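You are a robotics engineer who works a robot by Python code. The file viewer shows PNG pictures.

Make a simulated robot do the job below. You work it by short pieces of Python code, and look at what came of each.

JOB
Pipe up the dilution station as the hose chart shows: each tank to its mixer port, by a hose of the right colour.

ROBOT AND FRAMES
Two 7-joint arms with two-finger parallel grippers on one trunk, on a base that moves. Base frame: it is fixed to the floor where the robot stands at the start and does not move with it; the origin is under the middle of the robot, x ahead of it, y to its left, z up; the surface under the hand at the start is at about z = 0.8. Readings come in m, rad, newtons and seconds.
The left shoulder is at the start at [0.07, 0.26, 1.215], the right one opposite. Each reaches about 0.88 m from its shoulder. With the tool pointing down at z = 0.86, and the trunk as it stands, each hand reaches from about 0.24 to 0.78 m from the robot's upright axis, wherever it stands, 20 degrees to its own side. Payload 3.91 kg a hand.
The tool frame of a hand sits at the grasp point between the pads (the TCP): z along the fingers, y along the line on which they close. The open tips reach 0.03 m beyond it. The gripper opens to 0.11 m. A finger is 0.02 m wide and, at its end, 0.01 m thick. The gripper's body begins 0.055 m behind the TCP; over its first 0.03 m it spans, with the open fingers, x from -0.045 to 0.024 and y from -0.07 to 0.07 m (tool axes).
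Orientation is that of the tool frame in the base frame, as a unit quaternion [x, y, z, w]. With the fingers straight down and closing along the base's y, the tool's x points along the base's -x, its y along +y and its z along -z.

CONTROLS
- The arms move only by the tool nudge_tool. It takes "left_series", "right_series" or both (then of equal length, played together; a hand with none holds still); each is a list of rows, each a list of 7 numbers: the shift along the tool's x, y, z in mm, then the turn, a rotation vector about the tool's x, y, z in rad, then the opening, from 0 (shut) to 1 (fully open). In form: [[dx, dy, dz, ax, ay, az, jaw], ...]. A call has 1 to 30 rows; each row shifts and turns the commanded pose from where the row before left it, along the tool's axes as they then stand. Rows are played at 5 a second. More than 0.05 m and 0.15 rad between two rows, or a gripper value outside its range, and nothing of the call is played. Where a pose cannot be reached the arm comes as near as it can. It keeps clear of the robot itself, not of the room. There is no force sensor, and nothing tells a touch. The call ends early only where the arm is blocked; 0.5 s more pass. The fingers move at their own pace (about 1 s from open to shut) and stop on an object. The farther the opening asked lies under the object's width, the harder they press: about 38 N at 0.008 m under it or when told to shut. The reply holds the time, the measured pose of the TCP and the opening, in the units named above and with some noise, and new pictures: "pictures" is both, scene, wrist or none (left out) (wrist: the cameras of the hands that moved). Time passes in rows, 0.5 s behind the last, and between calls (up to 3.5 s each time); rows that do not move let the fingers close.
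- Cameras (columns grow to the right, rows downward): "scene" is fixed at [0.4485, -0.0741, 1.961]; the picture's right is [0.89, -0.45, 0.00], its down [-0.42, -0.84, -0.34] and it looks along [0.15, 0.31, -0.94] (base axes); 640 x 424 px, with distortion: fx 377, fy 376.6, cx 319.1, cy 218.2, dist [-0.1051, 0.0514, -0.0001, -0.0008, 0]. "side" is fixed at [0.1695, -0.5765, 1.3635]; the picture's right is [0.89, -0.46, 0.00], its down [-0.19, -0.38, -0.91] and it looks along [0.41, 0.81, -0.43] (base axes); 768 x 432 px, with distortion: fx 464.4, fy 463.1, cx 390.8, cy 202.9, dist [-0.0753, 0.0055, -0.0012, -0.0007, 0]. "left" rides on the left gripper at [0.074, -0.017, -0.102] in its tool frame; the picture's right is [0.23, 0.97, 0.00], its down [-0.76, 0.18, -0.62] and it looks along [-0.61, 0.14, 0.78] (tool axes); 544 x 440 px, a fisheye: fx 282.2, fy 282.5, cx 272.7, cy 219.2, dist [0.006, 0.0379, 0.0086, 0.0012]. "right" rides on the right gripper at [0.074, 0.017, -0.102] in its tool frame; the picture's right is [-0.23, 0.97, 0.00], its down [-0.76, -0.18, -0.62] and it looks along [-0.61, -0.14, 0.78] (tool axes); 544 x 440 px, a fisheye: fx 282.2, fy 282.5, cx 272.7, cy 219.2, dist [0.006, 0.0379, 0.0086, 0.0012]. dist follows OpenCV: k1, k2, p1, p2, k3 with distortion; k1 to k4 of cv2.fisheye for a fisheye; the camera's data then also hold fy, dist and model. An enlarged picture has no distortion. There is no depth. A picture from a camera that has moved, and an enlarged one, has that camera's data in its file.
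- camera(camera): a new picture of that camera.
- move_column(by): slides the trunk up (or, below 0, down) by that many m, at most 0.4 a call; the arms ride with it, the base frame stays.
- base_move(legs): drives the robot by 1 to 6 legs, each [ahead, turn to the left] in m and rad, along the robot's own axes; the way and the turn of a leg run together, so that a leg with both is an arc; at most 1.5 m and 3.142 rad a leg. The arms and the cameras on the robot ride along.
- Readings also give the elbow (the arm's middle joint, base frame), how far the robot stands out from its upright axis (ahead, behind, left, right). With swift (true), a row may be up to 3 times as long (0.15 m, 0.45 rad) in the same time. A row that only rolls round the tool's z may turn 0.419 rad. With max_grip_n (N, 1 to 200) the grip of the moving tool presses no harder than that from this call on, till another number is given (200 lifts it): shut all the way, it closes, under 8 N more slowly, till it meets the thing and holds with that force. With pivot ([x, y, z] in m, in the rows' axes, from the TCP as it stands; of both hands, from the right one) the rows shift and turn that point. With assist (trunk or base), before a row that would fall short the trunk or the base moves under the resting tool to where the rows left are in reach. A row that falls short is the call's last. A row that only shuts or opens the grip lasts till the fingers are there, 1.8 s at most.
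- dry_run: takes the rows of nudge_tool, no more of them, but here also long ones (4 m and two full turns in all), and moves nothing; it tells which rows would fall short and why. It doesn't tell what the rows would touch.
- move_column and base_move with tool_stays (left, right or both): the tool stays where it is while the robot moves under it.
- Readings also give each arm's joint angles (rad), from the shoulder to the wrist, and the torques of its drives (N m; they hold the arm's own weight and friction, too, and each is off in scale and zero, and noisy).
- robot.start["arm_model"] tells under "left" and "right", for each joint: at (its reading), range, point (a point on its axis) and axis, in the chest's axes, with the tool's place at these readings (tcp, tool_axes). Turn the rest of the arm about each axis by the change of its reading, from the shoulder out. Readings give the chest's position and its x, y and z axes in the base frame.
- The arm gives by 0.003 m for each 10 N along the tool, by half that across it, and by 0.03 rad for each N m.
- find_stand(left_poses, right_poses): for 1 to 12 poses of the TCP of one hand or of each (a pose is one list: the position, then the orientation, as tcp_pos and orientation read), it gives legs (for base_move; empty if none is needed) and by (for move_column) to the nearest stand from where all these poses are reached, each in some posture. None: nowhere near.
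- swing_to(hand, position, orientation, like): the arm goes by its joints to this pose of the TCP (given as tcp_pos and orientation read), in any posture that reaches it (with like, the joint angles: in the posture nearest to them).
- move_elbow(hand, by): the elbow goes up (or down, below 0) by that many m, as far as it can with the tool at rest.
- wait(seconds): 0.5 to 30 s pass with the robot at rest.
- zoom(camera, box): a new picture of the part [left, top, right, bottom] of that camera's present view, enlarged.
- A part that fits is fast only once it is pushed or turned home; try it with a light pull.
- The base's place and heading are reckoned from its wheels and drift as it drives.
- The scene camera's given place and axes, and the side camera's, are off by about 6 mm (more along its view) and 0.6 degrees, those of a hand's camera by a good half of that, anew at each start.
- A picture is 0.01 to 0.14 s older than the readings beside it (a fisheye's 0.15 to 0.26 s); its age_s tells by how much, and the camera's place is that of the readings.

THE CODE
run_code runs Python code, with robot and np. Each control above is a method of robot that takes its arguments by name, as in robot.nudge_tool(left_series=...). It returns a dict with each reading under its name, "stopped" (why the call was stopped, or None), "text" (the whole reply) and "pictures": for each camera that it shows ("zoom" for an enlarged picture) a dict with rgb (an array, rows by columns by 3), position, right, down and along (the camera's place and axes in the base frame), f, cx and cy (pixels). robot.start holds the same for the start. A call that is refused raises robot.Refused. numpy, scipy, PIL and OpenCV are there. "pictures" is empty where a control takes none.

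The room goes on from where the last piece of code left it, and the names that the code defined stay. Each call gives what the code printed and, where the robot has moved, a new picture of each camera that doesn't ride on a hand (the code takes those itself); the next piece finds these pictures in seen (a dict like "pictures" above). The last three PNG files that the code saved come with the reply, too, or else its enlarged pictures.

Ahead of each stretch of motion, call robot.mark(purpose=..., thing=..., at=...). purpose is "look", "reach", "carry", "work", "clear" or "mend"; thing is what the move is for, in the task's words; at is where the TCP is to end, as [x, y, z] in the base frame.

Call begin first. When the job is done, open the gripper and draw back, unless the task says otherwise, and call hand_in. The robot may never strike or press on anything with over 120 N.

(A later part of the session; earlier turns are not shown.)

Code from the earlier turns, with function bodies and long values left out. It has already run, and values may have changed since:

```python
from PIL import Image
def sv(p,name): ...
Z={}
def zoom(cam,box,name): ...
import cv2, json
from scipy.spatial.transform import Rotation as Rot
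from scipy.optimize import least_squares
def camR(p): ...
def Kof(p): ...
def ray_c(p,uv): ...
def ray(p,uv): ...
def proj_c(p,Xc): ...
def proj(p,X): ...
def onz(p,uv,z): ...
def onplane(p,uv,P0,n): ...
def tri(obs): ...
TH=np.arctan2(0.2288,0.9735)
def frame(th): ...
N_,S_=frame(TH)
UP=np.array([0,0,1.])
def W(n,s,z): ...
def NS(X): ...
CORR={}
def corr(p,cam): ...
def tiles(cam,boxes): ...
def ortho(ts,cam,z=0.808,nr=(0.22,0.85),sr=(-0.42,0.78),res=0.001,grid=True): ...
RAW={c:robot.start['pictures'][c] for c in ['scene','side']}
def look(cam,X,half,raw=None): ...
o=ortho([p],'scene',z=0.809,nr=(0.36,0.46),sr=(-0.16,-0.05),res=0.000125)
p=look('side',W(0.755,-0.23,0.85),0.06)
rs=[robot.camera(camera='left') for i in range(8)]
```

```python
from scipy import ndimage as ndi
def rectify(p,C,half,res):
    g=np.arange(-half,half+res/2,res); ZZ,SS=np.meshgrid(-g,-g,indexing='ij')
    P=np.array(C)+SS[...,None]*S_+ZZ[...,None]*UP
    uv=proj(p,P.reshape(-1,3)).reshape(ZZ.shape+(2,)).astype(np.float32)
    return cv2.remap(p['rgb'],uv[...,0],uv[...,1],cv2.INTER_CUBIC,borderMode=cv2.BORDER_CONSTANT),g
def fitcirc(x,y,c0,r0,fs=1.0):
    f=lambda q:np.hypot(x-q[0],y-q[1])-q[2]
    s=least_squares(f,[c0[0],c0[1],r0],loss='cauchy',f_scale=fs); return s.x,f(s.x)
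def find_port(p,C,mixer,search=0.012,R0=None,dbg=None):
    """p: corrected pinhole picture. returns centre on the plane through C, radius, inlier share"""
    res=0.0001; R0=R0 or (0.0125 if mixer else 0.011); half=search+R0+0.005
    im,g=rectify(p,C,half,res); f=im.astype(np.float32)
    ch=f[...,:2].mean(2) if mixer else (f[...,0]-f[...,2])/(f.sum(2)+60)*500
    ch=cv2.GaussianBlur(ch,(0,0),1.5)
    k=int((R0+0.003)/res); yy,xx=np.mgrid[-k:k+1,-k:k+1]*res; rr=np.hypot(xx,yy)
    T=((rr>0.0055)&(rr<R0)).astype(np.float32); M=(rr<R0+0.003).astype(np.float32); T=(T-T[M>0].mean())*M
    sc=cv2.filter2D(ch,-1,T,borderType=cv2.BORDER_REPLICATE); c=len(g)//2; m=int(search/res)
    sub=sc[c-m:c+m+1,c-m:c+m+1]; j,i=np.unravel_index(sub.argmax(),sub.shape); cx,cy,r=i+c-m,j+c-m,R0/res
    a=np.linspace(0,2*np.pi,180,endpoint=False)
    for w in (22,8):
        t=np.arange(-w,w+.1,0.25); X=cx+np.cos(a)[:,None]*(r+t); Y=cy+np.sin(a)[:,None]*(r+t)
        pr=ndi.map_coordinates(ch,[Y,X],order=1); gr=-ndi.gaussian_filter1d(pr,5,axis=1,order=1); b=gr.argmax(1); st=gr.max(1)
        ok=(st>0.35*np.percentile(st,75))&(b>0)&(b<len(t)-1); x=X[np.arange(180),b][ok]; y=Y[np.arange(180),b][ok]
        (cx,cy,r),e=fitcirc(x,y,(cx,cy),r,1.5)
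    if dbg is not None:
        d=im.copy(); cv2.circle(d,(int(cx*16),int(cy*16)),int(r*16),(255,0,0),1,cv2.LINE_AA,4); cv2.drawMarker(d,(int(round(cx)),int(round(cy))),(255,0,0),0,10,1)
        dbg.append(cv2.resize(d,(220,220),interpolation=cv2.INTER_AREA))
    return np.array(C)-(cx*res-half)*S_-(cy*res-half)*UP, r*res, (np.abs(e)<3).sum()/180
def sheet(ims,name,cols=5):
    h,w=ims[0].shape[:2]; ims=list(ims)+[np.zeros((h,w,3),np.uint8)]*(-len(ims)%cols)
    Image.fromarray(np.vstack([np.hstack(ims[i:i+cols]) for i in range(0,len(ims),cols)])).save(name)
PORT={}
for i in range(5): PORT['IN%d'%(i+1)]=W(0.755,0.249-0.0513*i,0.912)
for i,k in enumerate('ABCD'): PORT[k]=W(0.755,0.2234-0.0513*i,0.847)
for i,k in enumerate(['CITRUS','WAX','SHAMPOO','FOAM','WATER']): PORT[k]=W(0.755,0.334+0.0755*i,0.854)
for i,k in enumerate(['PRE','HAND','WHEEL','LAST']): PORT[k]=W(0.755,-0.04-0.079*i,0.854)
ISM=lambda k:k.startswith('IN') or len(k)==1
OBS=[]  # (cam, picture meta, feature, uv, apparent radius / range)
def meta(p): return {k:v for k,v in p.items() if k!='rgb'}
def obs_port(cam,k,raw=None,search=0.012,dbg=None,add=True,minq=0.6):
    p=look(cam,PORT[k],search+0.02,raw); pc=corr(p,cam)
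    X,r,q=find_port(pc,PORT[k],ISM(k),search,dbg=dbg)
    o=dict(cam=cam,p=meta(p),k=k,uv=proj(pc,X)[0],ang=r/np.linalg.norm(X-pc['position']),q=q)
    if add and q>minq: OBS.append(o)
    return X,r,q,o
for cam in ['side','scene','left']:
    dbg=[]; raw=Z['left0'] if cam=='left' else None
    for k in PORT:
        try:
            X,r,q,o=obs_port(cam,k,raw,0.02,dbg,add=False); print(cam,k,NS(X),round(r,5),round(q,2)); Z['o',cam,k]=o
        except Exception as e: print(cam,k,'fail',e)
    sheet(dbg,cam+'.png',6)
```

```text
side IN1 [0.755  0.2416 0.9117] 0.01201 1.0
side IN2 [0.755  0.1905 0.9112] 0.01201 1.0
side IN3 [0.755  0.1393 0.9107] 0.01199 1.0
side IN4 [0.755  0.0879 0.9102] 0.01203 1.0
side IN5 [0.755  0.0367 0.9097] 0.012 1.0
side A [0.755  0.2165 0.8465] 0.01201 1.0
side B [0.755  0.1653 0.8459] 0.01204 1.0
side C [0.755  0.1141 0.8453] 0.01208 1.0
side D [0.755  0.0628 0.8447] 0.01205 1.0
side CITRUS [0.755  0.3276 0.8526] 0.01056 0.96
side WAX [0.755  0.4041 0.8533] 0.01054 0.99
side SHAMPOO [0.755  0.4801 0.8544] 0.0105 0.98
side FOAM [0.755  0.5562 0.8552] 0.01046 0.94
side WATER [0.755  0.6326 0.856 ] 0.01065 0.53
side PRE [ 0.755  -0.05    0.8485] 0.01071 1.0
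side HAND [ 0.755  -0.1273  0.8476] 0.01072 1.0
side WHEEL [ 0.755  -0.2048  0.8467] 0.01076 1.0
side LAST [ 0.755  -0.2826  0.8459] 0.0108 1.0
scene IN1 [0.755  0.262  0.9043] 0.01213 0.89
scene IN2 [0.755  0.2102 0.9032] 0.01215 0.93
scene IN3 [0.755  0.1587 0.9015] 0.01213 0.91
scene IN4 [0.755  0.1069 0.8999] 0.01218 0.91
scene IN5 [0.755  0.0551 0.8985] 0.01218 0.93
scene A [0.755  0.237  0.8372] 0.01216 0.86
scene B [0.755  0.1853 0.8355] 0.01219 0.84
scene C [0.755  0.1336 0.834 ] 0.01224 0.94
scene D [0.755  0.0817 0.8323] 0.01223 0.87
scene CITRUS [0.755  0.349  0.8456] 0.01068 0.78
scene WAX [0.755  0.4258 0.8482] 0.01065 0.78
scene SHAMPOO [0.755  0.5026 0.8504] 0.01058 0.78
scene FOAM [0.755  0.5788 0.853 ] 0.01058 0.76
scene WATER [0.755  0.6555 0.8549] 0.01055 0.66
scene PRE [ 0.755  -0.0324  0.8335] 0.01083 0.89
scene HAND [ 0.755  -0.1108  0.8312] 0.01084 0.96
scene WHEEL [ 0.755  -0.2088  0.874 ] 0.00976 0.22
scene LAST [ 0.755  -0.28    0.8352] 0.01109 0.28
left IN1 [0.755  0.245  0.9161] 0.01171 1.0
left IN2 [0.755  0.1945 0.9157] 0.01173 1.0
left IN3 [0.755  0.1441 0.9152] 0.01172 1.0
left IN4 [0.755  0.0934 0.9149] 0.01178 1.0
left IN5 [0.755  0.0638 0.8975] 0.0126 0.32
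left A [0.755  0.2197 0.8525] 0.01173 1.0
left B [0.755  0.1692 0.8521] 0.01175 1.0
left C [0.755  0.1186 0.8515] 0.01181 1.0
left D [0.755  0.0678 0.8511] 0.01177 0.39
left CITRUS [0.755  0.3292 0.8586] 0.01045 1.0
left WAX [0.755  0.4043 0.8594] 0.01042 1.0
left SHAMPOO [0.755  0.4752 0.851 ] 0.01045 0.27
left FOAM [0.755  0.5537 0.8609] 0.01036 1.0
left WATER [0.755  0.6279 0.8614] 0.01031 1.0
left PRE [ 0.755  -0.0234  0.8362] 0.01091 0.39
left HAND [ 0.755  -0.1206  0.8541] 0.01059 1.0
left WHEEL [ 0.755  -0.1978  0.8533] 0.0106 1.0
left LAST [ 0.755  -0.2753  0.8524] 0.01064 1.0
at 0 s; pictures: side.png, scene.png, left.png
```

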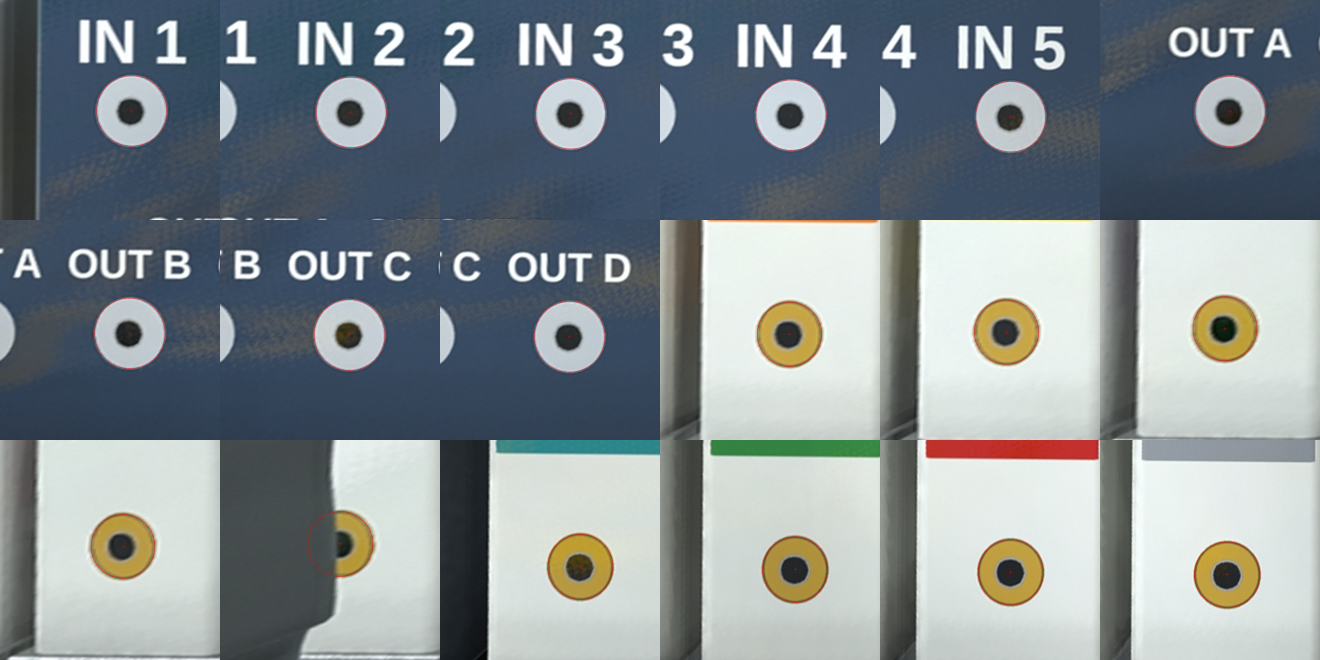

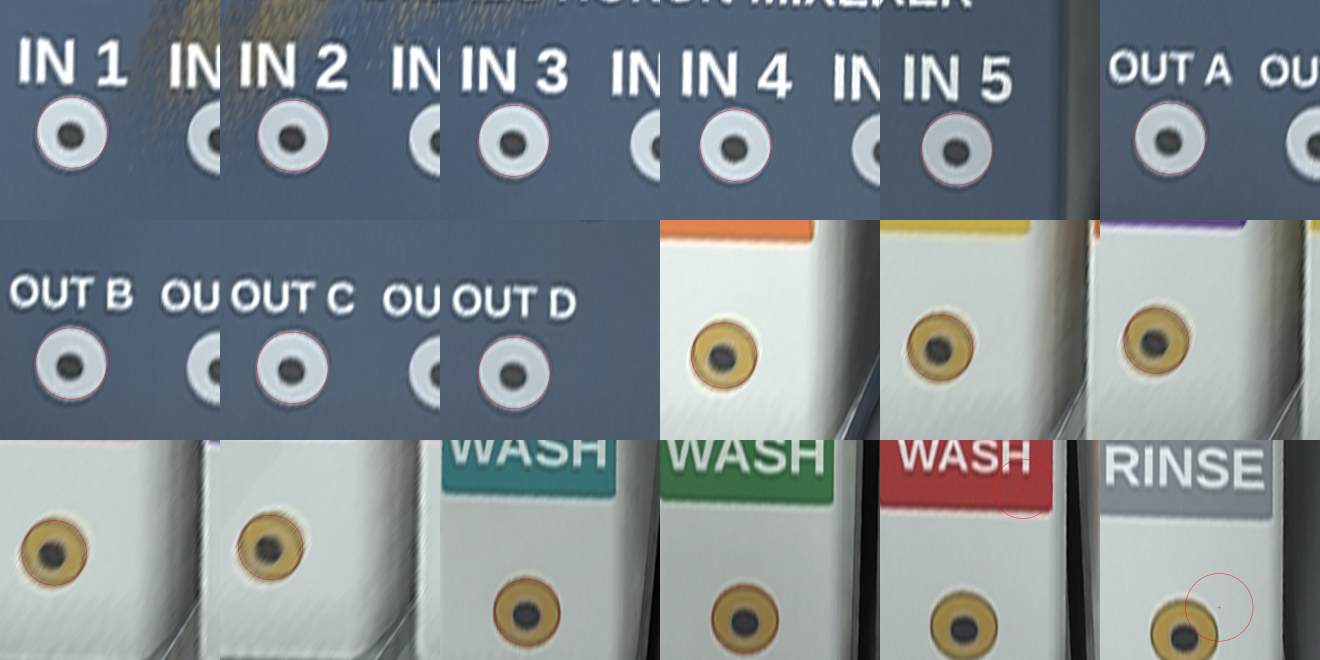

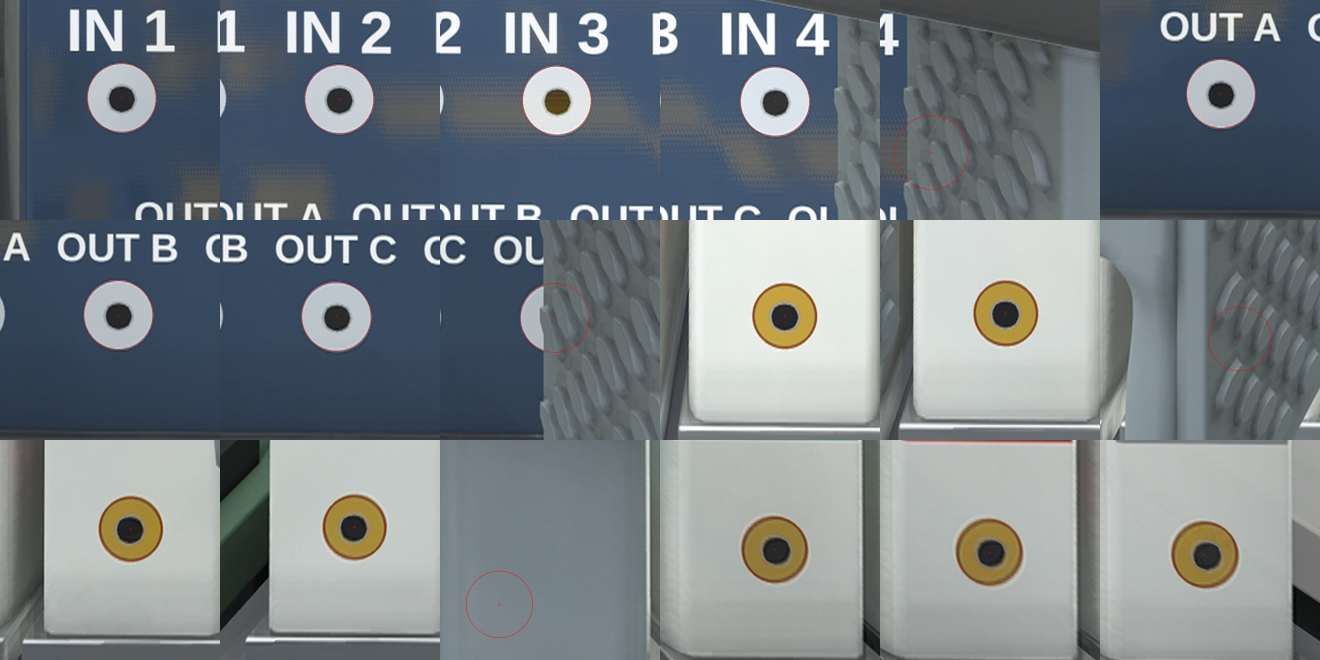

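```python
RB,LB,RP,LP=0.0076,0.025,0.00375,0.0145
def chroma(rgb,col):
    f=rgb.astype(np.float32)
    if col=='G': return f[...,1]-(f[...,0]+f[...,2])/2
    if col=='Y': return (f[...,0]+f[...,1])/2-f[...,2]
    if col=='B': return f[...,2]-(f[...,0]+f[...,1])/2
    if col=='P': return f[...,0]-f[...,2]
def axis(yaw,pit): return np.array([np.cos(yaw)*np.cos(pit),np.sin(yaw)*np.cos(pit),np.sin(pit)])
def basis(a):
    b=np.cross(UP,a); b/=np.linalg.norm(b); return b,np.cross(a,b)
def plug_samples(c,a,cam):
    """silhouette samples in plug coordinates (t along axis, radius, phi), tangent kind, part"""
    b,u=basis(a); w=cam-c; wt=w@a; d=np.hypot(w@b,w@u); ph0=np.arctan2(w@u,w@b); S=[]
    for part,r,t0,t1,n in (('b',RB,-LB/2+.001,LB/2-.001,16),('p',RP,LB/2+.001,LB/2+LP-.002,10)):
        dp=np.arccos(r/d)
        for sg in (1,-1):
            for t in np.linspace(t0,t1,n):
                if part=='p' and wt<0 and (t-LB/2)*d/(t-wt)<np.sqrt(RB**2-RP**2)+.0005: continue
                S.append((t,r,ph0+sg*dp,0,part))
    for sg in (1,-1):
        for ph in np.linspace(0,2*np.pi,48,endpoint=False):
            cap=sg*(wt-sg*LB/2)>0; side=d*np.cos(ph-ph0)>RB
            if cap!=side and abs(np.sin(ph-ph0))*RB>(0.0050 if cap else 0.0): S.append((sg*LB/2,RB,ph,sg if side else 2,'b'))
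    return S
def plug_pts(S,c,a):
    b,u=basis(a); A=np.array([s[:3] for s in S]); U=np.cos(A[:,2])[:,None]*b+np.sin(A[:,2])[:,None]*u
    return c+A[:,:1]*a+A[:,1:2]*U,U
def plug_edges(p,col,c,a,wmm,maskfn=None):
    cam=np.array(p['position']); S=plug_samples(c,a,cam); P,U=plug_pts(S,c,a); uv=proj(p,P)
    kind=np.array([s[3] for s in S]); T=np.where((kind==0)[:,None],a,np.cross(a,U)); Ov=np.where(((kind==0)|(kind==2))[:,None],U,kind[:,None]*a)
    t2=proj(p,P+1e-4*T)-uv; t2/=np.linalg.norm(t2,axis=1)[:,None]+1e-12; n2=np.c_[-t2[:,1],t2[:,0]]
    n2*=np.sign(((proj(p,P+1e-4*Ov)-uv)*n2).sum(1))[:,None]
    ppm=p['f']/np.linalg.norm(c-cam)/1000; w=max(wmm*ppm,2.5); t=np.arange(-w,w+.01,0.25)
    X=uv[:,:1]+n2[:,:1]*t; Y=uv[:,1:]+n2[:,1:]*t; isb=np.array([s[4]=='b' for s in S])
    for cc in (col,'P'):
        if ('ch',cc) not in p: p['ch',cc]=cv2.GaussianBlur(chroma(p['rgb'],cc),(0,0),0.8)
    pr=np.where(isb[:,None],ndi.map_coordinates(p['ch',col],[Y,X],order=1,mode='nearest'),ndi.map_coordinates(p['ch','P'],[Y,X],order=1,mode='nearest'))
    gr=-ndi.gaussian_filter1d(pr,4,axis=1,order=1,mode='nearest'); bi=gr.argmax(1); st=gr.max(1); ii=np.arange(len(S))
    out=pr[ii,np.minimum(bi+int(max(10,4*0.5*ppm)),len(t)-1)]; ins=pr[ii,np.maximum(bi-10,0)]
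    ok=(st>0.8)&(bi>0)&(bi<len(t)-1)&(out<0.55*ins)
    if maskfn is not None: ok&=maskfn(S,P,U)
    return [s for s,k in zip(S,ok) if k],np.c_[X[ii,bi],Y[ii,bi]][ok],n2[ok],ppm,len(S)
def fit_plug(ps,col,c0,yaw0,pit0=0.,sig=(0.01,0.01,1e-5,0.3,1e-4),ws=(3,2,1.2,0.8),maskfn=None,start=None):
    x0=np.r_[c0,yaw0,pit0]; x=x0.copy() if start is None else np.array(start); sig=np.array(sig)
    for w in ws:
        E=[plug_edges(p,col,x[:3],axis(*x[3:]),w,maskfn) for p in ps]
        def res(y):
            r=[]
            for p,(S,m,n2,ppm,_) in zip(ps,E):
                if len(S): r.append(((proj(p,plug_pts(S,y[:3],axis(*y[3:]))[0])-m)*n2).sum(1)/ppm)
            return np.concatenate(r) if r else np.zeros(0)
        fs=0.2*w
        def f(y):
            r=res(y)/fs; return np.r_[np.sign(r)*np.sqrt(np.log1p(r*r))*fs/0.3,(y-x0)/sig]
        x=least_squares(f,x,x_scale=[1e-3]*3+[0.05]*2).x
    r=res(x); return x,dict(n=len(r),tot=sum(e[4] for e in E),inl=int((np.abs(r)<0.35).sum()),med=float(np.median(r)) if len(r) else 9,E=E)
def draw_plug(p,x,size=220,half=0.03,E=None):
    im=p['rgb'].copy(); c,a=x[:3],axis(*x[3:]); b,u=basis(a); ph=np.linspace(0,2*np.pi,50)[:,None]; U=np.cos(ph)*b+np.sin(ph)*u
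    uv0=proj(p,c+a*0.004)[0]; h=half*p['f']/np.linalg.norm(c-p['position']); k=size/2/h
    M=np.array([[k,0,size/2-k*uv0[0]],[0,k,size/2-k*uv0[1]]]); im=cv2.warpAffine(im,M,(size,size),flags=cv2.INTER_CUBIC)
    tf=lambda P:((proj(p,P)-uv0)*k+size/2)
    for r,t0,t1 in ((RB,-LB/2,LB/2),(RP,LB/2,LB/2+LP-0.0012)):
        H=cv2.convexHull((np.vstack([tf(c+a*t0+r*U),tf(c+a*t1+r*U)])*16).astype(np.int32)); cv2.polylines(im,[H],True,(255,0,0),1,cv2.LINE_AA,4)
    if E is not None:
        for q in (E[1]-uv0)*k+size/2: cv2.circle(im,(int(round(q[0])),int(round(q[1]))),1,(255,0,255),-1)
    return im
def coarse_plug(p,col,c0,yaw0,search=0.02,dyaw=0.3):
    """template search on the horizontal plane through c0"""
    res=0.0005; half=search+0.035; g=np.arange(-half,half+res/2,res); XX,YY=np.meshgrid(g,g)
    P=np.array(c0)+np.stack([XX,YY,0*XX],-1); uv=proj(p,P.reshape(-1,3)).reshape(XX.shape+(2,)).astype(np.float32)
    im=cv2.remap(p['rgb'],uv[...,0],uv[...,1],cv2.INTER_LINEAR); m=np.clip((chroma(im,col)-15)/30,0,1); best=(-1e9,)
    cam=np.array(p['position']); k=60
    for yw in yaw0+np.arange(-dyaw,dyaw+.01,0.1):
        a=axis(yw,0); b,u=basis(a); ph=np.linspace(0,2*np.pi,24)[:,None]; U=np.cos(ph)*b+np.sin(ph)*u
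        Q=np.vstack([c0+a*t+RB*U for t in (-LB/2,LB/2)]); Q=cam+(Q-cam)*((c0[2]-cam[2])/(Q[:,2]-cam[2]))[:,None]
        T=np.zeros((2*k+1,2*k+1),np.uint8); cv2.fillConvexPoly(T,cv2.convexHull(np.round((Q[:,:2]-c0[:2])/res+k).astype(np.int32)),1)
        D=cv2.dilate(T,np.ones((13,13),np.uint8))-T; T=T/T.sum()-0.7*D/D.sum()
        sc=cv2.filter2D(m,-1,T.astype(np.float32)); c=len(g)//2; s=int(search/res); sub=sc[c-s:c+s+1,c-s:c+s+1]; j,i=np.unravel_index(sub.argmax(),sub.shape)
        if sub.max()>best[0]: best=(sub.max(),np.array(c0)+[(i-s)*res,(j-s)*res,0],yw)
    return best
D2=np.pi/180; ZT=0.80
PLUG={'G1f':(0.51,0.62,75),'G1r':(0.555,0.61,80),'G2r':(0.70,0.585,45),'G2l':(0.66,0.62,45),
'Y1f':(0.395,0.482,88),'Y1r':(0.438,0.458,87),'Y2l':(0.642,0.411,10),'Y2r':(0.665,0.363,17),
'Y3r':(0.701,0.264,79),'Y3f':(0.651,0.275,82),'Y4r':(0.647,-0.099,-93),'Y4f':(0.593,-0.096,-90),
'G3r':(0.515,0.168,111),'G3f':(0.467,0.149,111),'G4r':(0.4345,-0.0995,-77),'G4f':(0.384,-0.109,-77),
'Bl':(0.64,-0.174,12),'Br':(0.655,-0.223,12)}
PLUG={k:np.r_[W(n,s,ZT+RB),TH+y*D2,0] for k,(n,s,y) in PLUG.items()}
for cam in ['scene','side','left','right']:
    dbg=[]; raw=Z.get(cam+'0')
    for k,x in PLUG.items():
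        try:
            p=look(cam,x[:3],0.055,raw); q,c,yw=coarse_plug(p,k[0],x[:3],x[3],0.022)
            y,inf=fit_plug([p],k[0],c,yw); d=draw_plug(p,y,190); cv2.putText(d,k,(2,14),0,0.5,(255,0,0),1); dbg.append(d)
            print(cam,k,NS(y[:3]),round((y[3]-TH)/D2,1),round(q,2),inf['inl'],inf['n'],inf['tot'],round(inf['med'],2))
            Z['o',cam,k]=dict(cam=cam,p={a:b for a,b in p.items() if isinstance(a,str) and a!='rgb'},k=k,uv=proj(p,y[:3])[0],q=inf['inl']/inf['tot'],x=y)
        except Exception as e: print(cam,k,'fail',str(e)[:50])
    sheet(dbg,cam+'.png',6)
```

```text
scene G1f [0.4958 0.5998 0.8076] 58.9 0.3 10 23 83 0.01
scene G1r [0.5596 0.5896 0.8076] 99.6 0.15 10 20 83 0.02
scene G2r [0.6987 0.5846 0.8076] 48.2 0.82 72 82 83 -0.04
scene G2l [0.6658 0.6219 0.8076] 57.5 0.18 8 17 81 0.06
scene Y1f [0.3947 0.4792 0.8076] 85.5 0.82 65 78 84 -0.13
scene Y1r [0.4373 0.4562 0.8076] 86.2 0.8 67 79 83 -0.11
scene Y2l [0.6416 0.4113 0.8076] 12.8 0.84 79 82 87 -0.13
scene Y2r [0.6638 0.3616 0.8076] 20.9 0.84 76 80 85 -0.12
scene Y3r [0.7007 0.2627 0.8076] 79.8 0.82 75 80 85 -0.11
scene Y3f [0.6507 0.2737 0.8076] 80.3 0.83 73 79 85 -0.1
scene Y4r [ 0.6475 -0.098   0.8076] -93.7 0.9 89 89 89 -0.03
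scene Y4f [ 0.5939 -0.0959  0.8076] -88.8 0.89 89 89 89 -0.1
scene G3r [0.515  0.1668 0.8076] 110.5 0.9 81 87 87 0.02
scene G3f [0.4671 0.1489 0.8076] 110.6 0.91 79 87 87 -0.0
scene G4r [ 0.4342 -0.099   0.8076] -76.4 0.94 89 89 89 -0.11
scene G4f [ 0.3835 -0.1087  0.8076] -76.6 0.94 89 89 89 -0.09
scene Bl [ 0.6387 -0.1747  0.8076] 15.8 0.93 85 87 87 -0.0
scene Br [ 0.653  -0.2244  0.8076] 15.7 0.93 86 87 87 -0.0
side G1f [0.5118 0.6092 0.8076] 72.6 0.74 55 69 69 -0.09
side G1r [0.5663 0.5964 0.8076] 86.1 0.71 64 70 71 -0.01
side G2r [0.7067 0.5717 0.8076] 54.9 0.06 16 17 69 0.01
side G2l [0.6692 0.6127 0.8076] 47.3 0.54 34 44 69 -0.01
side Y1f [0.4011 0.4693 0.8076] 86.7 0.72 52 63 69 -0.19
side Y1r [0.4441 0.4466 0.8076] 88.4 0.75 51 69 71 -0.1
side Y2l [0.6478 0.3985 0.8076] 11.7 0.76 70 78 81 -0.09
side Y2r [0.6699 0.3486 0.8076] 19.9 0.75 61 72 77 -0.09
side Y3r [0.7062 0.2487 0.8076] 80.1 0.72 59 69 75 -0.09
side Y3f [0.6562 0.2603 0.8076] 82.1 0.69 65 70 75 -0.09
side Y4r [ 0.6511 -0.1139  0.8076] -95.9 0.87 73 81 89 -0.1
side Y4f [ 0.5976 -0.1111  0.8076] -91.8 0.81 70 78 89 -0.12
side G3r [0.5194 0.1534 0.8076] 110.3 0.79 73 77 83 -0.07
side G3f [0.4717 0.1358 0.8076] 110.7 0.78 73 78 83 -0.07
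side G4r [ 0.4373 -0.114   0.8076] -76.6 0.83 78 86 89 -0.1
side G4f [ 0.3862 -0.1234  0.8076] -76.9 0.83 78 86 89 -0.08
side Bl [ 0.6415 -0.1915  0.8076] 15.0 0.75 54 75 77 -0.12
side Br [ 0.6553 -0.2416  0.8076] 15.0 0.76 57 74 75 -0.11
left G1f [0.5142 0.5973 0.8076] 71.5 0.81 65 81 81 -0.1
left G1r [0.5685 0.5853 0.8076] 86.1 0.82 75 81 82 -0.11
left G2r [0.707  0.564  0.8076] 48.5 0.79 78 79 79 -0.09
left G2l [0.6712 0.6028 0.8076] 47.9 0.78 72 79 79 -0.1
left Y1f [0.4054 0.4591 0.8076] 85.4 0.85 50 77 85 -0.16
left Y1r [0.4477 0.4364 0.8076] 85.3 0.86 60 76 85 -0.2
left Y2l [0.6508 0.3924 0.8076] 13.3 0.83 76 79 83 -0.12
left Y2r [0.673  0.3435 0.8076] 20.7 0.83 73 78 83 -0.09
left Y3r [0.7095 0.2448 0.8076] 80.1 0.86 80 89 89 -0.13
left Y3f [0.6601 0.2557 0.8076] 81.7 0.88 80 89 89 -0.1
left Y4r [ 0.6572 -0.1139  0.8076] -94.3 0.77 77 81 81 -0.0
left Y4f [ 0.6038 -0.1121  0.8076] -89.0 0.76 72 79 79 -0.02
left G3r [0.5251 0.1492 0.8076] 110.6 0.92 88 89 89 -0.15
left G3f [0.4776 0.1315 0.8076] 110.6 0.92 74 89 89 -0.14
left G4r [ 0.4446 -0.1155  0.8076] -76.1 0.81 47 79 79 0.0
left G4f [ 0.3939 -0.1252  0.8076] -76.3 0.82 39 79 79 -0.03
left Bl [ 0.6485 -0.1897  0.8076] 16.2 0.93 66 88 89 0.01
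left Br [ 0.6626 -0.239   0.8076] 16.1 0.92 77 88 89 0.01
right G1f fail 565 is not a number from 0 to 544
right G1r fail 559 is not a number from 0 to 544
right G2r [0.689  0.5773 0.8076] 62.2 0.0 0 0 71 9
right G2l fail 555 is not a number from 0 to 544
right Y1f [0.4017 0.4581 0.8076] 85.2 0.74 34 69 77 -0.13
right Y1r [0.4445 0.4408 0.8076] 88.6 0.72 22 46 79 -0.16
right Y2l [0.6448 0.3894 0.8076] 12.3 0.77 68 76 79 -0.13
right Y2r [0.6737 0.3433 0.8076] 21.2 0.76 22 48 77 -0.07
right Y3r [0.703  0.2429 0.8076] 79.4 0.76 68 78 84 -0.0
right Y3f [0.6539 0.2541 0.8076] 81.6 0.75 68 78 83 0.0
right Y4r [ 0.6499 -0.1136  0.8076] -95.3 0.87 82 84 89 -0.08
right Y4f [ 0.5971 -0.1115  0.8076] -90.9 0.85 84 85 87 -0.06
right G3r [0.5194 0.149  0.8076] 110.5 0.91 84 87 87 0.0
right G3f [0.4722 0.1316 0.8076] 110.3 0.91 85 87 87 -0.0
right G4r [ 0.4389 -0.114   0.8076] -76.6 0.93 87 87 87 -0.03
right G4f [ 0.3886 -0.1235  0.8076] -76.9 0.93 87 87 87 -0.09
right Bl [ 0.6406 -0.1892  0.8076] 15.8 0.81 81 81 83 -0.02
right Br [ 0.6545 -0.2384  0.8076] 15.8 0.82 81 81 83 0.0
at 0 s; pictures: side.png, left.png, right.png
```

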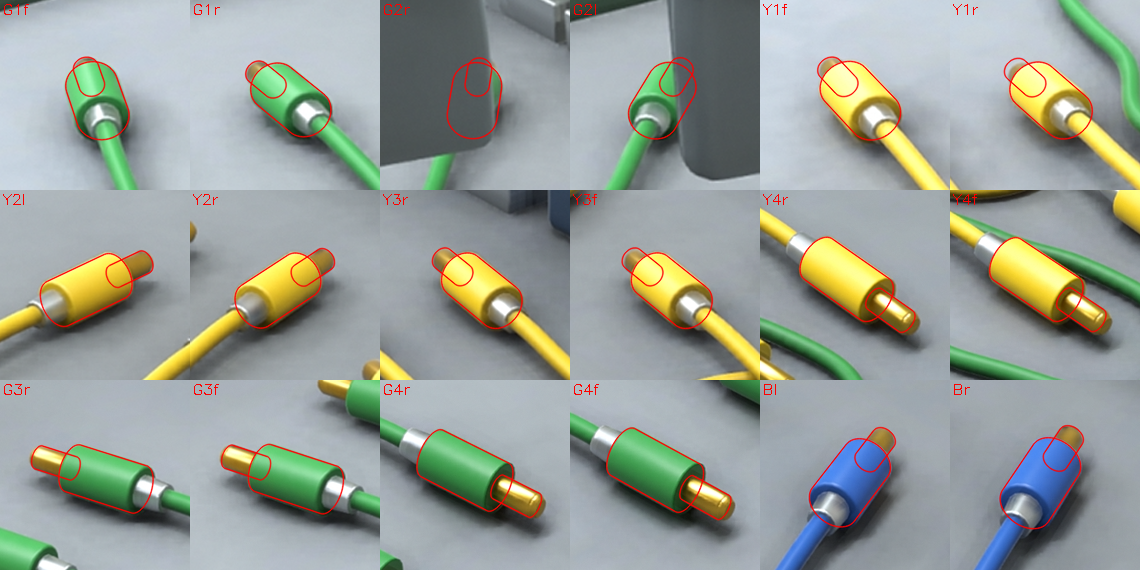

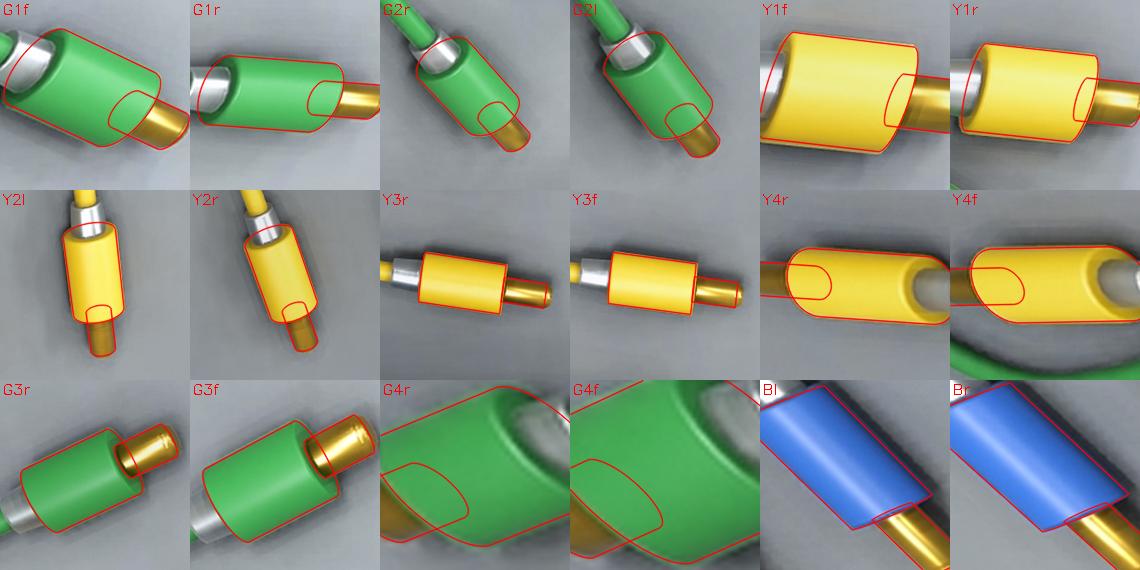

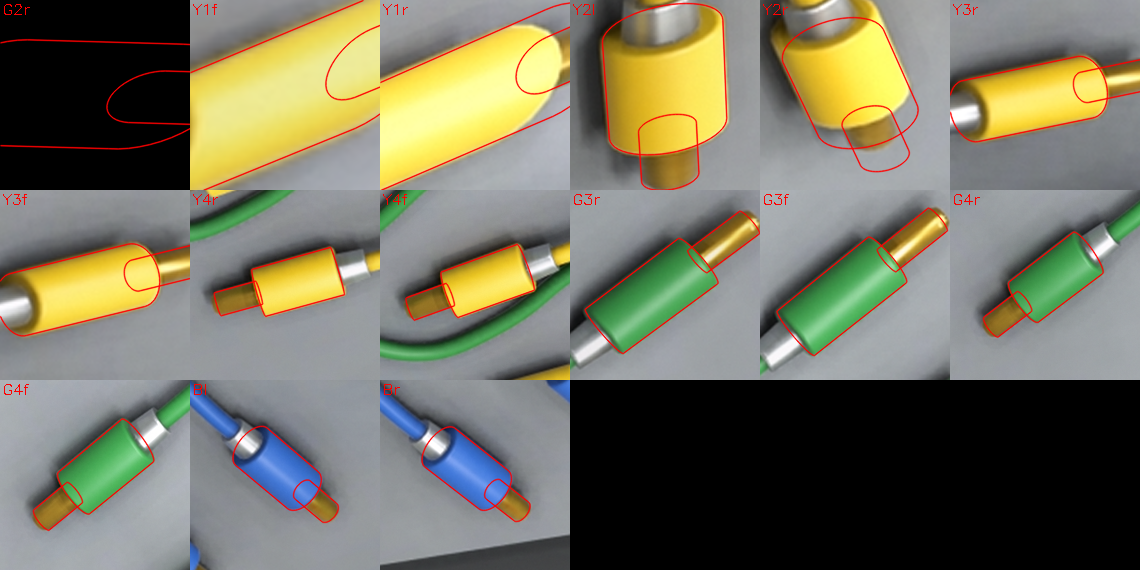

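```python
RB=0.0075
OBS=[]
for key,o in list(Z.items()):
    if isinstance(key,tuple) and key[0]=='o':
        if (o['k'] in PORT and o['q']>0.65) or (o['k'] in PLUG and o['q']>0.7): OBS.append(o)
for o in OBS: o['view']=o['cam']+'0'
print(len(OBS))
CAMS=['scene','side','left','right']
PL0={k:v[:3].copy() for k,v in PLUG.items()}
EXTRA=[]   # extra residual functions on the camera corrections
SPOSE=(0.0008,0.0004)
def BA(verbose=True):
    global ZT,TH,N_,S_,FIT
    pk=list(PORT); gk=sorted({o['k'] for o in OBS if o['k'] not in PORT}); vk=sorted({o['view'] for o in OBS if o['cam'] in('left','right')})
    x0=np.concatenate([np.r_[CORR.get(c,(np.zeros(3),np.zeros(3)))] for c in CAMS]+[PORT[k] for k in pk]+[PL0[k] for k in gk]+[np.zeros(6*len(vk)),[ZT,TH]])
    R0=np.array([camR(o['p']) for o in OBS]); P0=np.array([o['p']['position'] for o in OBS]); dc=np.array([ray_c(o['p'],o['uv'])[0] for o in OBS])
    ci=np.array([CAMS.index(o['cam']) for o in OBS]); fi=np.array([(pk+gk).index(o['k']) for o in OBS]); vi=np.array([vk.index(o['view']) if o['view'] in vk else len(vk) for o in OBS])
    e1=np.cross(dc,[0,1,0]); e1/=np.linalg.norm(e1,axis=1)[:,None]; e2=np.cross(dc,e1); nf=len(pk)+len(gk)
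    isport=np.array([o['k'] in PORT for o in OBS]); wt=np.array([o.get('w',1.) for o in OBS])
    grp=[[pk.index(k) for k in g] for g in (['IN1','IN2','IN3','IN4','IN5'],list('ABCD'),pk[9:14],pk[14:])]
    def un(x): return x[:24].reshape(4,6),x[24:24+3*nf].reshape(-1,3),np.vstack([x[24+3*nf:-2].reshape(-1,6),np.zeros(6)]),x[-2],x[-1]
    def rep(x):
        C,F,V,zt,th=un(x); c=C[ci]+V[vi]; Xc=np.einsum('nij,ni->nj',R0,F[fi]-P0)-c[:,3:]; Xc=Rot.from_rotvec(c[:,:3]).inv().apply(Xc)
        return np.c_[(Xc*e1).sum(1),(Xc*e2).sum(1)],np.linalg.norm(Xc,axis=1)
    def f(x):
        C,F,V,zt,th=un(x); r,d=rep(x); sg=np.hypot(np.where(isport,0.00008,0.0002),d*0.00018)/wt; r=r/sg[:,None]; r=np.sign(r)*np.sqrt(4*np.log1p(r*r/4))
        n,s=frame(th); out=[r.ravel(),(C[:2]/([0.008]*3+[0.005,0.005,0.009])).ravel(),(C[2:]/([0.0045]*3+[0.003,0.003,0.004])).ravel(),(V[:-1]/([SPOSE[0]]*3+[SPOSE[1]]*3)).ravel(),(F[len(pk):,2]-zt-RB)/0.0003]
        for g in grp: out.append((F[g,2]-F[g,2].mean())/0.00005); ds=np.diff(F[g]@s); out.append((ds-ds.mean())/0.0001)
        for g in (grp[0]+grp[1],grp[2]+grp[3]): out.append((F[g]@n-(F[g]@n).mean())/0.00008)
        out.append([(F[grp[2],2].mean()-F[grp[3],2].mean())/0.0001])
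        for e in EXTRA: out.append(e(C))
        return np.concatenate(out)
    s=least_squares(f,x0,x_scale=1e-3); C,F,V,zt,th=un(s.x); cov=np.sqrt(np.diag(np.linalg.inv(s.jac.T@s.jac)))
    for c,v in zip(CAMS,C): CORR[c]=(v[:3].copy(),v[3:].copy())
    for k,v in zip(pk,F): PORT[k]=v.copy()
    for k,v in zip(gk,F[len(pk):]): PL0[k]=v.copy()
    ZT,TH=zt,th; N_,S_=frame(th); r,d=rep(s.x); FIT=dict(V=dict(zip(vk,V)),r=r)
    if verbose:
        for i,c in enumerate(CAMS): print(c,'rot mrad',np.round(C[i,:3]*1e3,1),'pos mm',np.round(C[i,3:]*1e3,1),'+-',np.round(cov[6*i:6*i+6]*1e3,1),'rms mm',np.round(np.sqrt((r[ci==i]**2).mean())*1e3,2))
        print('ZT %.4f +-%.4f TH %.3f +-%.3f'%(zt,cov[-2],th/D2,cov[-1]/D2),'cost',round(2*s.cost,1),'nobs',len(OBS))
        for k in ['IN1','IN5','A','D','CITRUS','WATER','PRE','LAST']: print(k,NS(PORT[k]),end='; ')
        print('\n+-',cov[24:27]*1e3)
BA()
for k in PLUG: print(k,NS(PL0[k]))
```

```text
104
scene rot mrad [-1.2 10.1 -0.8] pos mm [ 4.6  4.9 -0.2] +- [1.3 1.5 2.4 2.6 2.3 4.8] rms mm 0.08
side rot mrad [-0.2  1.7 -5. ] pos mm [1.7 0.1 8.2] +- [0.7 2.3 1.3 2.7 2.6 4.7] rms mm 0.08
left rot mrad [-3.  -2.   1.7] pos mm [ 1.9 -1.6 -1.6] +- [1.7 1.8 2.1 2.5 2.1 2.6] rms mm 0.06
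right rot mrad [-4.2  1.8  0.6] pos mm [ 0.5  1.1 -1.3] +- [1.8 2.  2.1 2.1 2.  2.4] rms mm 0.09
ZT 0.7999 +-0.0037 TH 12.657 +-0.147 cost 29.3 nobs 104
IN1 [0.7593 0.2519 0.9083]; IN5 [0.7593 0.0452 0.9083]; A [0.7593 0.226  0.8435]; D [0.7593 0.071  0.8435]; CITRUS [0.7593 0.3384 0.8485]; WATER [0.7592 0.6484 0.8485]; PRE [ 0.7593 -0.0422  0.8485]; LAST [ 0.7592 -0.2748  0.8485]; 
+- [3.1855 2.721  3.2801]
G1f [0.5081 0.6042 0.8075]
G1r [0.5626 0.5928 0.8074]
G2r [0.7019 0.5728 0.8074]
G2l [0.6655 0.6113 0.8074]
Y1f [0.4002 0.465  0.8074]
Y1r [0.4428 0.4426 0.8076]
Y2l [0.6467 0.4003 0.8072]
Y2r [0.6693 0.3513 0.8073]
Y3r [0.7068 0.2529 0.8075]
Y3f [0.6569 0.2635 0.8075]
Y4r [ 0.6568 -0.1071  0.8076]
Y4f [ 0.6032 -0.1054  0.8077]
G3r [0.5222 0.1559 0.8074]
G3f [0.4748 0.1377 0.8074]
G4r [ 0.4437 -0.1098  0.8074]
G4f [ 0.3931 -0.1197  0.8074]
Bl [ 0.6488 -0.1837  0.8072]
Br [ 0.6634 -0.2333  0.8072]
at 0 s; pictures: none, as the robot has not moved
```

```python
for k in PLUG:
    ys=[Z['o',c,k]['x'][3] for c in CAMS if ('o',c,k) in Z and Z['o',c,k]['q']>0.7]
    PLUG[k]=np.r_[PL0[k],np.median(ys),0]
TILT=30*D2
def Rtool(yaw,t=TILT,lean=0.):
    h=axis(yaw,0); z=np.sin(t)*h-np.cos(t)*UP; x=-np.cos(t)*h-np.sin(t)*UP
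    return Rot.from_rotvec(h*lean).as_matrix()@np.c_[x,np.cross(z,x),z]
GF,GH=0.0135,0.025   # plug body centre lies this far ahead of and below the TCP
def grasp_pose(x,dz=0.,t=TILT): return x[:3]-axis(x[3],0)*GF+UP*(GH+dz),Rtool(x[3],t)
def port_pose(k,gap=0.): return PORT[k]-N_*(LB/2+gap+GF)+UP*GH,Rtool(TH)
ST=robot.start
CMD={h:[np.array(ST[h+'_tcp_pos'],float),Rot.from_quat(ST[h+'_orientation']).as_matrix(),1.0] for h in ('left','right')}
def to_rows(h,poses,start=None):
    p,R=(start or CMD[h])[:2]; rows=[]
    for q,Q,j in poses:
        rows.append([*map(float,R.T@(q-p)*1000),*map(float,Rot.from_matrix(R.T@Q).as_rotvec()),float(j)]); p,R=q,Q
    return rows
AM=ST['arm_model']; CHEST=np.array([0.0,0.0,1.2154])
def fk(h,q,chest=None):
    m=AM[h]; R=np.eye(3); t=np.zeros(3); pts=[];axs=[]
    for a,p,qi,q0 in zip(m['axis'],m['point'],q,m['at']):
        a=np.array(a);a=a/np.linalg.norm(a);p=np.array(p); pts.append(R@p+t); axs.append(R@a)
        Ri=cv2.Rodrigues(a*(qi-q0))[0]; t=R@(p-Ri@p)+t; R=R@Ri
    c=CHEST if chest is None else chest
    return R@np.array(m['tcp'])+t+c,R@np.array(m['tool_axes']).T,np.array(pts)+c,np.array(axs)
def ik(h,p,R,q0,chest=None,it=80):
    lo,hi=np.array(AM[h]['range']).T; q=np.clip(q0,lo,hi)
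    for i in range(it):
        pp,RR,pts,axs=fk(h,q,chest); e=np.r_[p-pp,0.3*cv2.Rodrigues(R@RR.T)[0].ravel()]
        if np.linalg.norm(e)<2e-4: break
        J=np.vstack([np.cross(axs,pp-pts).T,0.3*axs.T]); e*=min(1,0.08/np.linalg.norm(e))
        for _ in range(3):
            dq=J.T@np.linalg.solve(J@J.T+1e-4*np.eye(6),e); b=((q+dq<lo)&(q<=lo+1e-6))|((q+dq>hi)&(q>=hi-1e-6))
            if not b.any(): break
            J[:,b]=0
        q=np.clip(q+dq,lo,hi)
    return q,np.linalg.norm(e)
def dry(h,poses):
    r=robot.dry_run(**{h+'_series':to_rows(h,poses)}); return r
p,R=grasp_pose(PLUG['G1f']); r=dry('left',[(p+UP*0.08,R,0.4),(p,R,0.4)]); print(r)
for k in PORT:
    p,R=port_pose(k)
    for h in ('left','right'):
        if h=='right' and NS(PORT[k])[1]>0.1: continue
        print(k,h,dry(h,[(p-N_*0.06+UP*0.05,R,0.4),(p,R,0.4)])['text'][:330].replace('\n',' | '))
```

```text
{'stopped': None, 'text': 'left hand would fall short: row 1, 2 (row 1: joint 5, 7 at its end (1 is at the shoulder); short by 0.182 m and 0.785 rad; another posture of the arm reaches the last pose; with assist the robot looks for a place from which the rows are in reach)', 'left hand would fall short': 'row 1, 2 (row 1: joint 5, 7 at its end (1 is at the shoulder); short by 0.182 m and 0.785 rad; another posture of the arm reaches the last pose; with assist the robot looks for a place from which the rows are in reach)', 'pictures': {}}
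IN1 left every row is in reach
IN2 left left hand would fall short: row 2 (row 2: joint 1, 2 at its end (1 is at the shoulder); short by 0.035 m and 0.0 rad; another posture of the arm reaches the last pose; with assist the robot looks for a place from which the rows are in reach)
IN3 left left hand would fall short: row 1, 2 (row 1: joint 1, 2 at its end (1 is at the shoulder); short by 0.013 m and 0.017 rad; another posture of the arm reaches the last pose; with assist the robot looks for a place from which the rows are in reach)
IN4 left left hand would fall short: row 1, 2 (row 1: joint 1, 2 at its end (1 is at the shoulder); short by 0.062 m and 0.105 rad; another posture of the arm reaches the last pose; with assist the robot looks for a place from which the rows are in reach)
IN4 right right hand would fall short: row 1, 2 (row 1: the arm would meet the robot's body; short by 0.192 m and 0.244 rad; no clear posture reaches the last pose from here; with assist the robot looks for a place from which the rows are in reach)
IN5 left left hand would fall short: row 1, 2 (row 1: joint 1, 2 at its end (1 is at the shoulder); short by 0.11 m and 0.175 rad; another posture of the arm reaches the last pose; with assist the robot looks for a place from which the rows are in reach)
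IN5 right right hand would fall short: row 1, 2 (row 1: the arm would meet the robot's body; short by 0.152 m and 0.209 rad; no clear posture reaches the last pose from here; with assist the robot looks for a place from which the rows are in reach)
A left left hand would fall short: row 2 (row 2: joint 1, 2 at its end (1 is at the shoulder); short by 0.069 m and 0.0 rad; another posture of the arm reaches the last pose; with assist the robot looks for a place from which the rows are in reach)
B left left hand would fall short: row 1, 2 (row 1: joint 1, 2 at its end (1 is at the shoulder); short by 0.03 m and 0.052 rad; another posture of the arm reaches the last pose; with assist the robot looks for a place from which the rows are in reach)
C left left hand would fall short: row 1, 2 (row 1: joint 1, 2 at its end (1 is at the shoulder); short by 0.07 m and 0.122 rad; another posture of the arm reaches the last pose; with assist the robot looks for a place from which the rows are in reach)
D left left hand would fall short: row 1, 2 (row 1: joint 1, 2 at its end (1 is at the shoulder); short by 0.113 m and 0.175 rad; another posture of the arm reaches the last pose; with assist the robot looks for a place from which the rows are in reach)
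D right right hand would fall short: row 1, 2 (row 1: the arm would meet the robot's body; short by 0.176 m and 0.227 rad; no clear posture reaches the last pose from here; with assist the robot looks for a place from which the rows are in reach)
CITRUS left left hand would fall short: row 2 (row 2: joint 1, 2 at its end (1 is at the shoulder); short by 0.018 m and 0.0 rad; another posture of the arm reaches the last pose; with assist the robot looks for a place from which the rows are in reach)
WAX left left hand would fall short: row 2 (row 2: joint 1 at its end (1 is at the shoulder); short by 0.015 m and 0.0 rad; another posture of the arm reaches the last pose; with assist the robot looks for a place from which the rows are in reach)
SHAMPOO left left hand would fall short: row 2 (row 2: joint 1 at its end (1 is at the shoulder); short by 0.02 m and 0.0 rad; another posture of the arm reaches the last pose; with assist the robot looks for a place from which the rows are in reach)
FOAM left left hand would fall short: row 2 (row 2: joint 1 at its end (1 is at the shoulder); short by 0.035 m and 0.0 rad; another posture of the arm reaches the last pose; with assist the robot looks for a place from which the rows are in reach)
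WATER left left hand would fall short: row 2 (row 2: joint 1 at its end (1 is at the shoulder); short by 0.062 m and 0.0 rad; another posture of the arm reaches the last pose; with assist the robot looks for a place from which the rows are in reach)
PRE left left hand would fall short: row 1, 2 (row 1: joint 1, 2 at its end (1 is at the shoulder); short by 0.214 m and 0.262 rad; another posture of the arm reaches the last pose; with assist the robot looks for a place from which the rows are in reach)
PRE right right hand would fall short: row 1, 2 (row 1: the arm would meet the robot's body; short by 0.093 m and 0.122 rad; the last pose is in reach with the trunk moved by -0.05 m; with assist the robot looks for a place from which the rows are in reach)
HAND left left hand would fall short: row 1, 2 (row 1: joint 1, 2 at its end (1 is at the shoulder); short by 0.285 m and 0.332 rad; another posture of the arm reaches the last pose; with assist the robot looks for a place from which the rows are in reach)
HAND right right hand would fall short: row 1, 2 (row 1: joint 3, 7 at its end (1 is at the shoulder); short by 0.088 m and 0.122 rad; another posture of the arm reaches the last pose; with assist the robot looks for a place from which the rows are in reach)
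WHEEL left left hand would fall short: row 1, 2 (row 1: joint 1, 2 at its end (1 is at the shoulder); short by 0.358 m and 0.349 rad; the last pose is in reach with the trunk moved by -0.05 m; with assist the robot looks for a place from which the rows are in reach)
WHEEL right right hand would fall short: row 1, 2 (row 1: joint 3, 7 at its end (1 is at the shoulder); short by 0.138 m and 0.175 rad; another posture of the arm reaches the last pose; with assist the robot looks for a place from which the rows are in reach)
LAST left left hand would fall short: row 1, 2 (row 1: joint 1, 2, 5 at its end (1 is at the shoulder); short by 0.433 m and 0.384 rad; no clear posture reaches the last pose from here; it does with the base 0.2 m ahead and 0.0 to the left; with assist the robot looks for a place from which the rows are in reach)
LAST right right hand would fall short: row 1, 2 (row 1: joint 3, 7 at its end (1 is at the shoulder); short by 0.194 m and 0.227 rad; another posture of the arm reaches the last pose; with assist the robot looks for a place from which the rows are in reach)
at 0 s; pictures: scene, side
```

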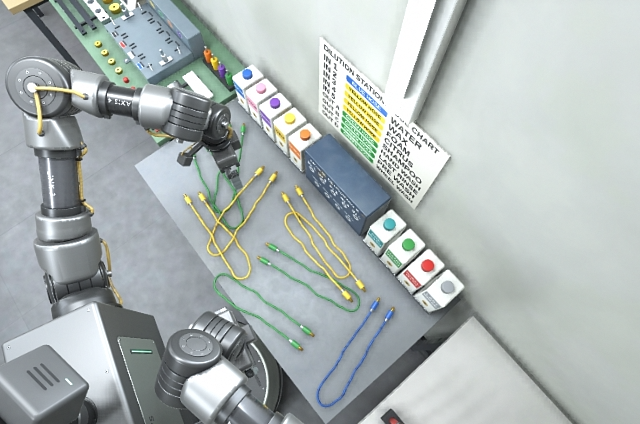

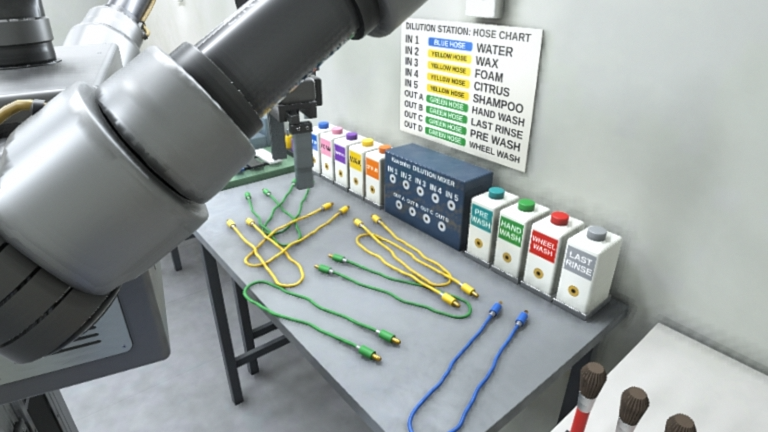

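```python
import time
def margin(h,q):
    lo,hi=np.array(AM[h]['range']).T; return np.minimum(q-lo,hi-q)
rng=np.random.default_rng(0)
def sols(h,p,R,chest=None,n=25):
    lo,hi=np.array(AM[h]['range']).T; hi2=hi.copy(); hi2[1]=1.5; out=[]
    for i in range(n):
        q,e=ik(h,p,R,lo+(hi2-lo)*rng.random(7),chest,60)
        if e<1e-3 and q[1]<1.57: out.append(q)
    return out
t0=time.time()
for name in ['WATER','WAX','A','IN5','HAND']:
    p,R=port_pose(name); S=sols('left',p,R,n=40); S.sort(key=lambda q:fk('left',q)[2][3][2])
    print(name,len(S))
    for q in S[::max(1,len(S)//6)]: print('   ',np.round(q,2),'elbow',np.round(fk('left',q)[2][3],2),round(margin('left',q).min(),2))
print(time.time()-t0)
```

```text
WATER 17
    [ 0.9   0.74  0.79  0.47 -0.31 -1.17 -0.52] elbow [0.29 0.53 1.07] 0.44
    [ 0.98  0.86  0.52  0.23 -0.55 -0.96 -0.23] elbow [0.28 0.56 1.11] 0.19
    [ 1.15  0.72  1.04  0.26  0.55 -0.99 -1.48] elbow [0.32 0.53 1.12] 0.23
    [ 1.08  0.89  0.41  0.09 -0.54 -0.88 -0.24] elbow [0.28 0.56 1.13] 0.05
    [ 1.19  0.77  1.06  0.15  0.56 -0.91 -1.49] elbow [0.31 0.54 1.14] 0.11
    [ 1.31  0.92 -2.05  0.22 -0.56  0.67  1.65] elbow [0.31 0.54 1.14] 0.19
    [ 1.2   0.78  1.06  0.13  0.55 -0.9  -1.49] elbow [0.31 0.54 1.14] 0.09
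    [ 1.39  0.99 -2.23  0.42 -0.41  0.62  1.84] elbow [0.29 0.56 1.16] 0.34
    [ 1.47  1.   -2.53  0.52 -0.15  0.63  2.13] elbow [0.29 0.57 1.17] 0.03
WAX 26
    [ 0.63  0.22  0.68  1.37 -0.32 -1.53 -0.19] elbow [0.31 0.36 0.94] 0.47
    [ 0.67  0.19  0.57  1.36  0.45 -1.53 -0.84] elbow [0.32 0.35 0.94] 0.48
    [ 0.83  0.15  0.61  1.22  1.13 -1.41 -1.56] elbow [0.36 0.34 0.98] 0.34
    [ 0.73  0.86 -0.3   1.19 -1.21 -0.73  1.44] elbow [0.26 0.54 1.04] 0.25
    [ 0.94  1.01 -0.85  1.24 -1.06 -0.47  1.68] elbow [0.26 0.57 1.1 ] 0.41
    [ 1.4   0.05  1.66  1.22  1.13 -0.58 -2.51] elbow [0.44 0.31 1.15] 0.34
    [ 1.68  1.01 -2.25  1.34 -0.58 -0.11  2.17] elbow [0.29 0.57 1.22] 0.32
A 25
    [ 0.55  0.12  0.18  1.51 -0.16 -1.55  0.16] elbow [0.29 0.31 0.91] 0.46
    [ 0.59  0.16  0.27  1.46 -0.76 -1.53  0.68] elbow [0.3  0.33 0.92] 0.48
    [ 0.71  0.37  0.01  1.32 -1.36 -1.32  1.47] elbow [0.32 0.4  0.97] 0.1
    [ 0.85  0.6  -0.53  1.33 -1.33 -0.97  1.85] elbow [0.33 0.46 1.02] 0.14
    [ 1.11 -0.36  1.09  1.36  1.22 -0.77 -1.96] elbow [0.4  0.15 1.06] 0.04
    [ 1.53 -0.35  1.93  1.44  0.85 -0.39 -2.39] elbow [0.43 0.16 1.19] 0.05
    [ 1.75 -0.19  2.41  1.49  0.54 -0.23 -2.66] elbow [0.44 0.21 1.26] 0.16
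IN5 21
    [ 0.74  0.04 -0.28  1.44 -0.02 -1.68  0.48] elbow [0.35 0.27 0.96] 0.33
    [ 0.76  0.05 -0.41  1.42  0.44 -1.68  0.14] elbow [0.35 0.27 0.96] 0.33
    [ 0.8   0.01 -0.07  1.35 -0.88 -1.68  1.13] elbow [0.36 0.26 0.97] 0.33
    [ 0.88 -0.01 -0.56  1.22  1.35 -1.66 -0.63] elbow [0.38 0.24 0.99] 0.12
    [ 0.89 -0.03 -0.54  1.18  1.44 -1.64 -0.73] elbow [0.38 0.23 1.  ] 0.03
    [ 1.47  0.36 -1.53  1.24 -1.28 -0.55  2.58] elbow [0.43 0.36 1.18] 0.19
    [ 1.61  0.33 -1.84  1.29 -1.13 -0.37  2.72] elbow [0.44 0.36 1.22] 0.28
HAND 22
    [ 0.91 -0.21 -0.56  0.86  0.22 -1.36  0.56] elbow [0.38 0.17 1.01] 0.19
    [ 0.91 -0.28 -0.49  0.8   0.53 -1.3   0.25] elbow [0.37 0.14 1.02] 0.12
    [ 1.01 -0.12 -0.65  0.81 -0.49 -1.31  1.29] elbow [0.4  0.2  1.04] 0.28
    [ 0.95 -0.4  -0.28  0.66  0.83 -1.13 -0.14] elbow [0.37 0.11 1.04] 0.0
    [ 0.95 -0.4  -0.27  0.66  0.83 -1.12 -0.15] elbow [0.37 0.1  1.04] 0.0
    [ 1.18 -0.11 -0.93  0.62 -0.88 -1.05  1.81] elbow [0.42 0.2  1.09] 0.3
    [ 1.22 -0.11 -1.02  0.58 -0.93 -0.97  1.91] elbow [0.43 0.19 1.1 ] 0.29
    [ 1.39 -0.18 -1.59  0.46 -1.04 -0.48  2.33] elbow [0.43 0.16 1.15] 0.22
8.555602788925171
at 0 s; pictures: none, as the robot has not moved
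```

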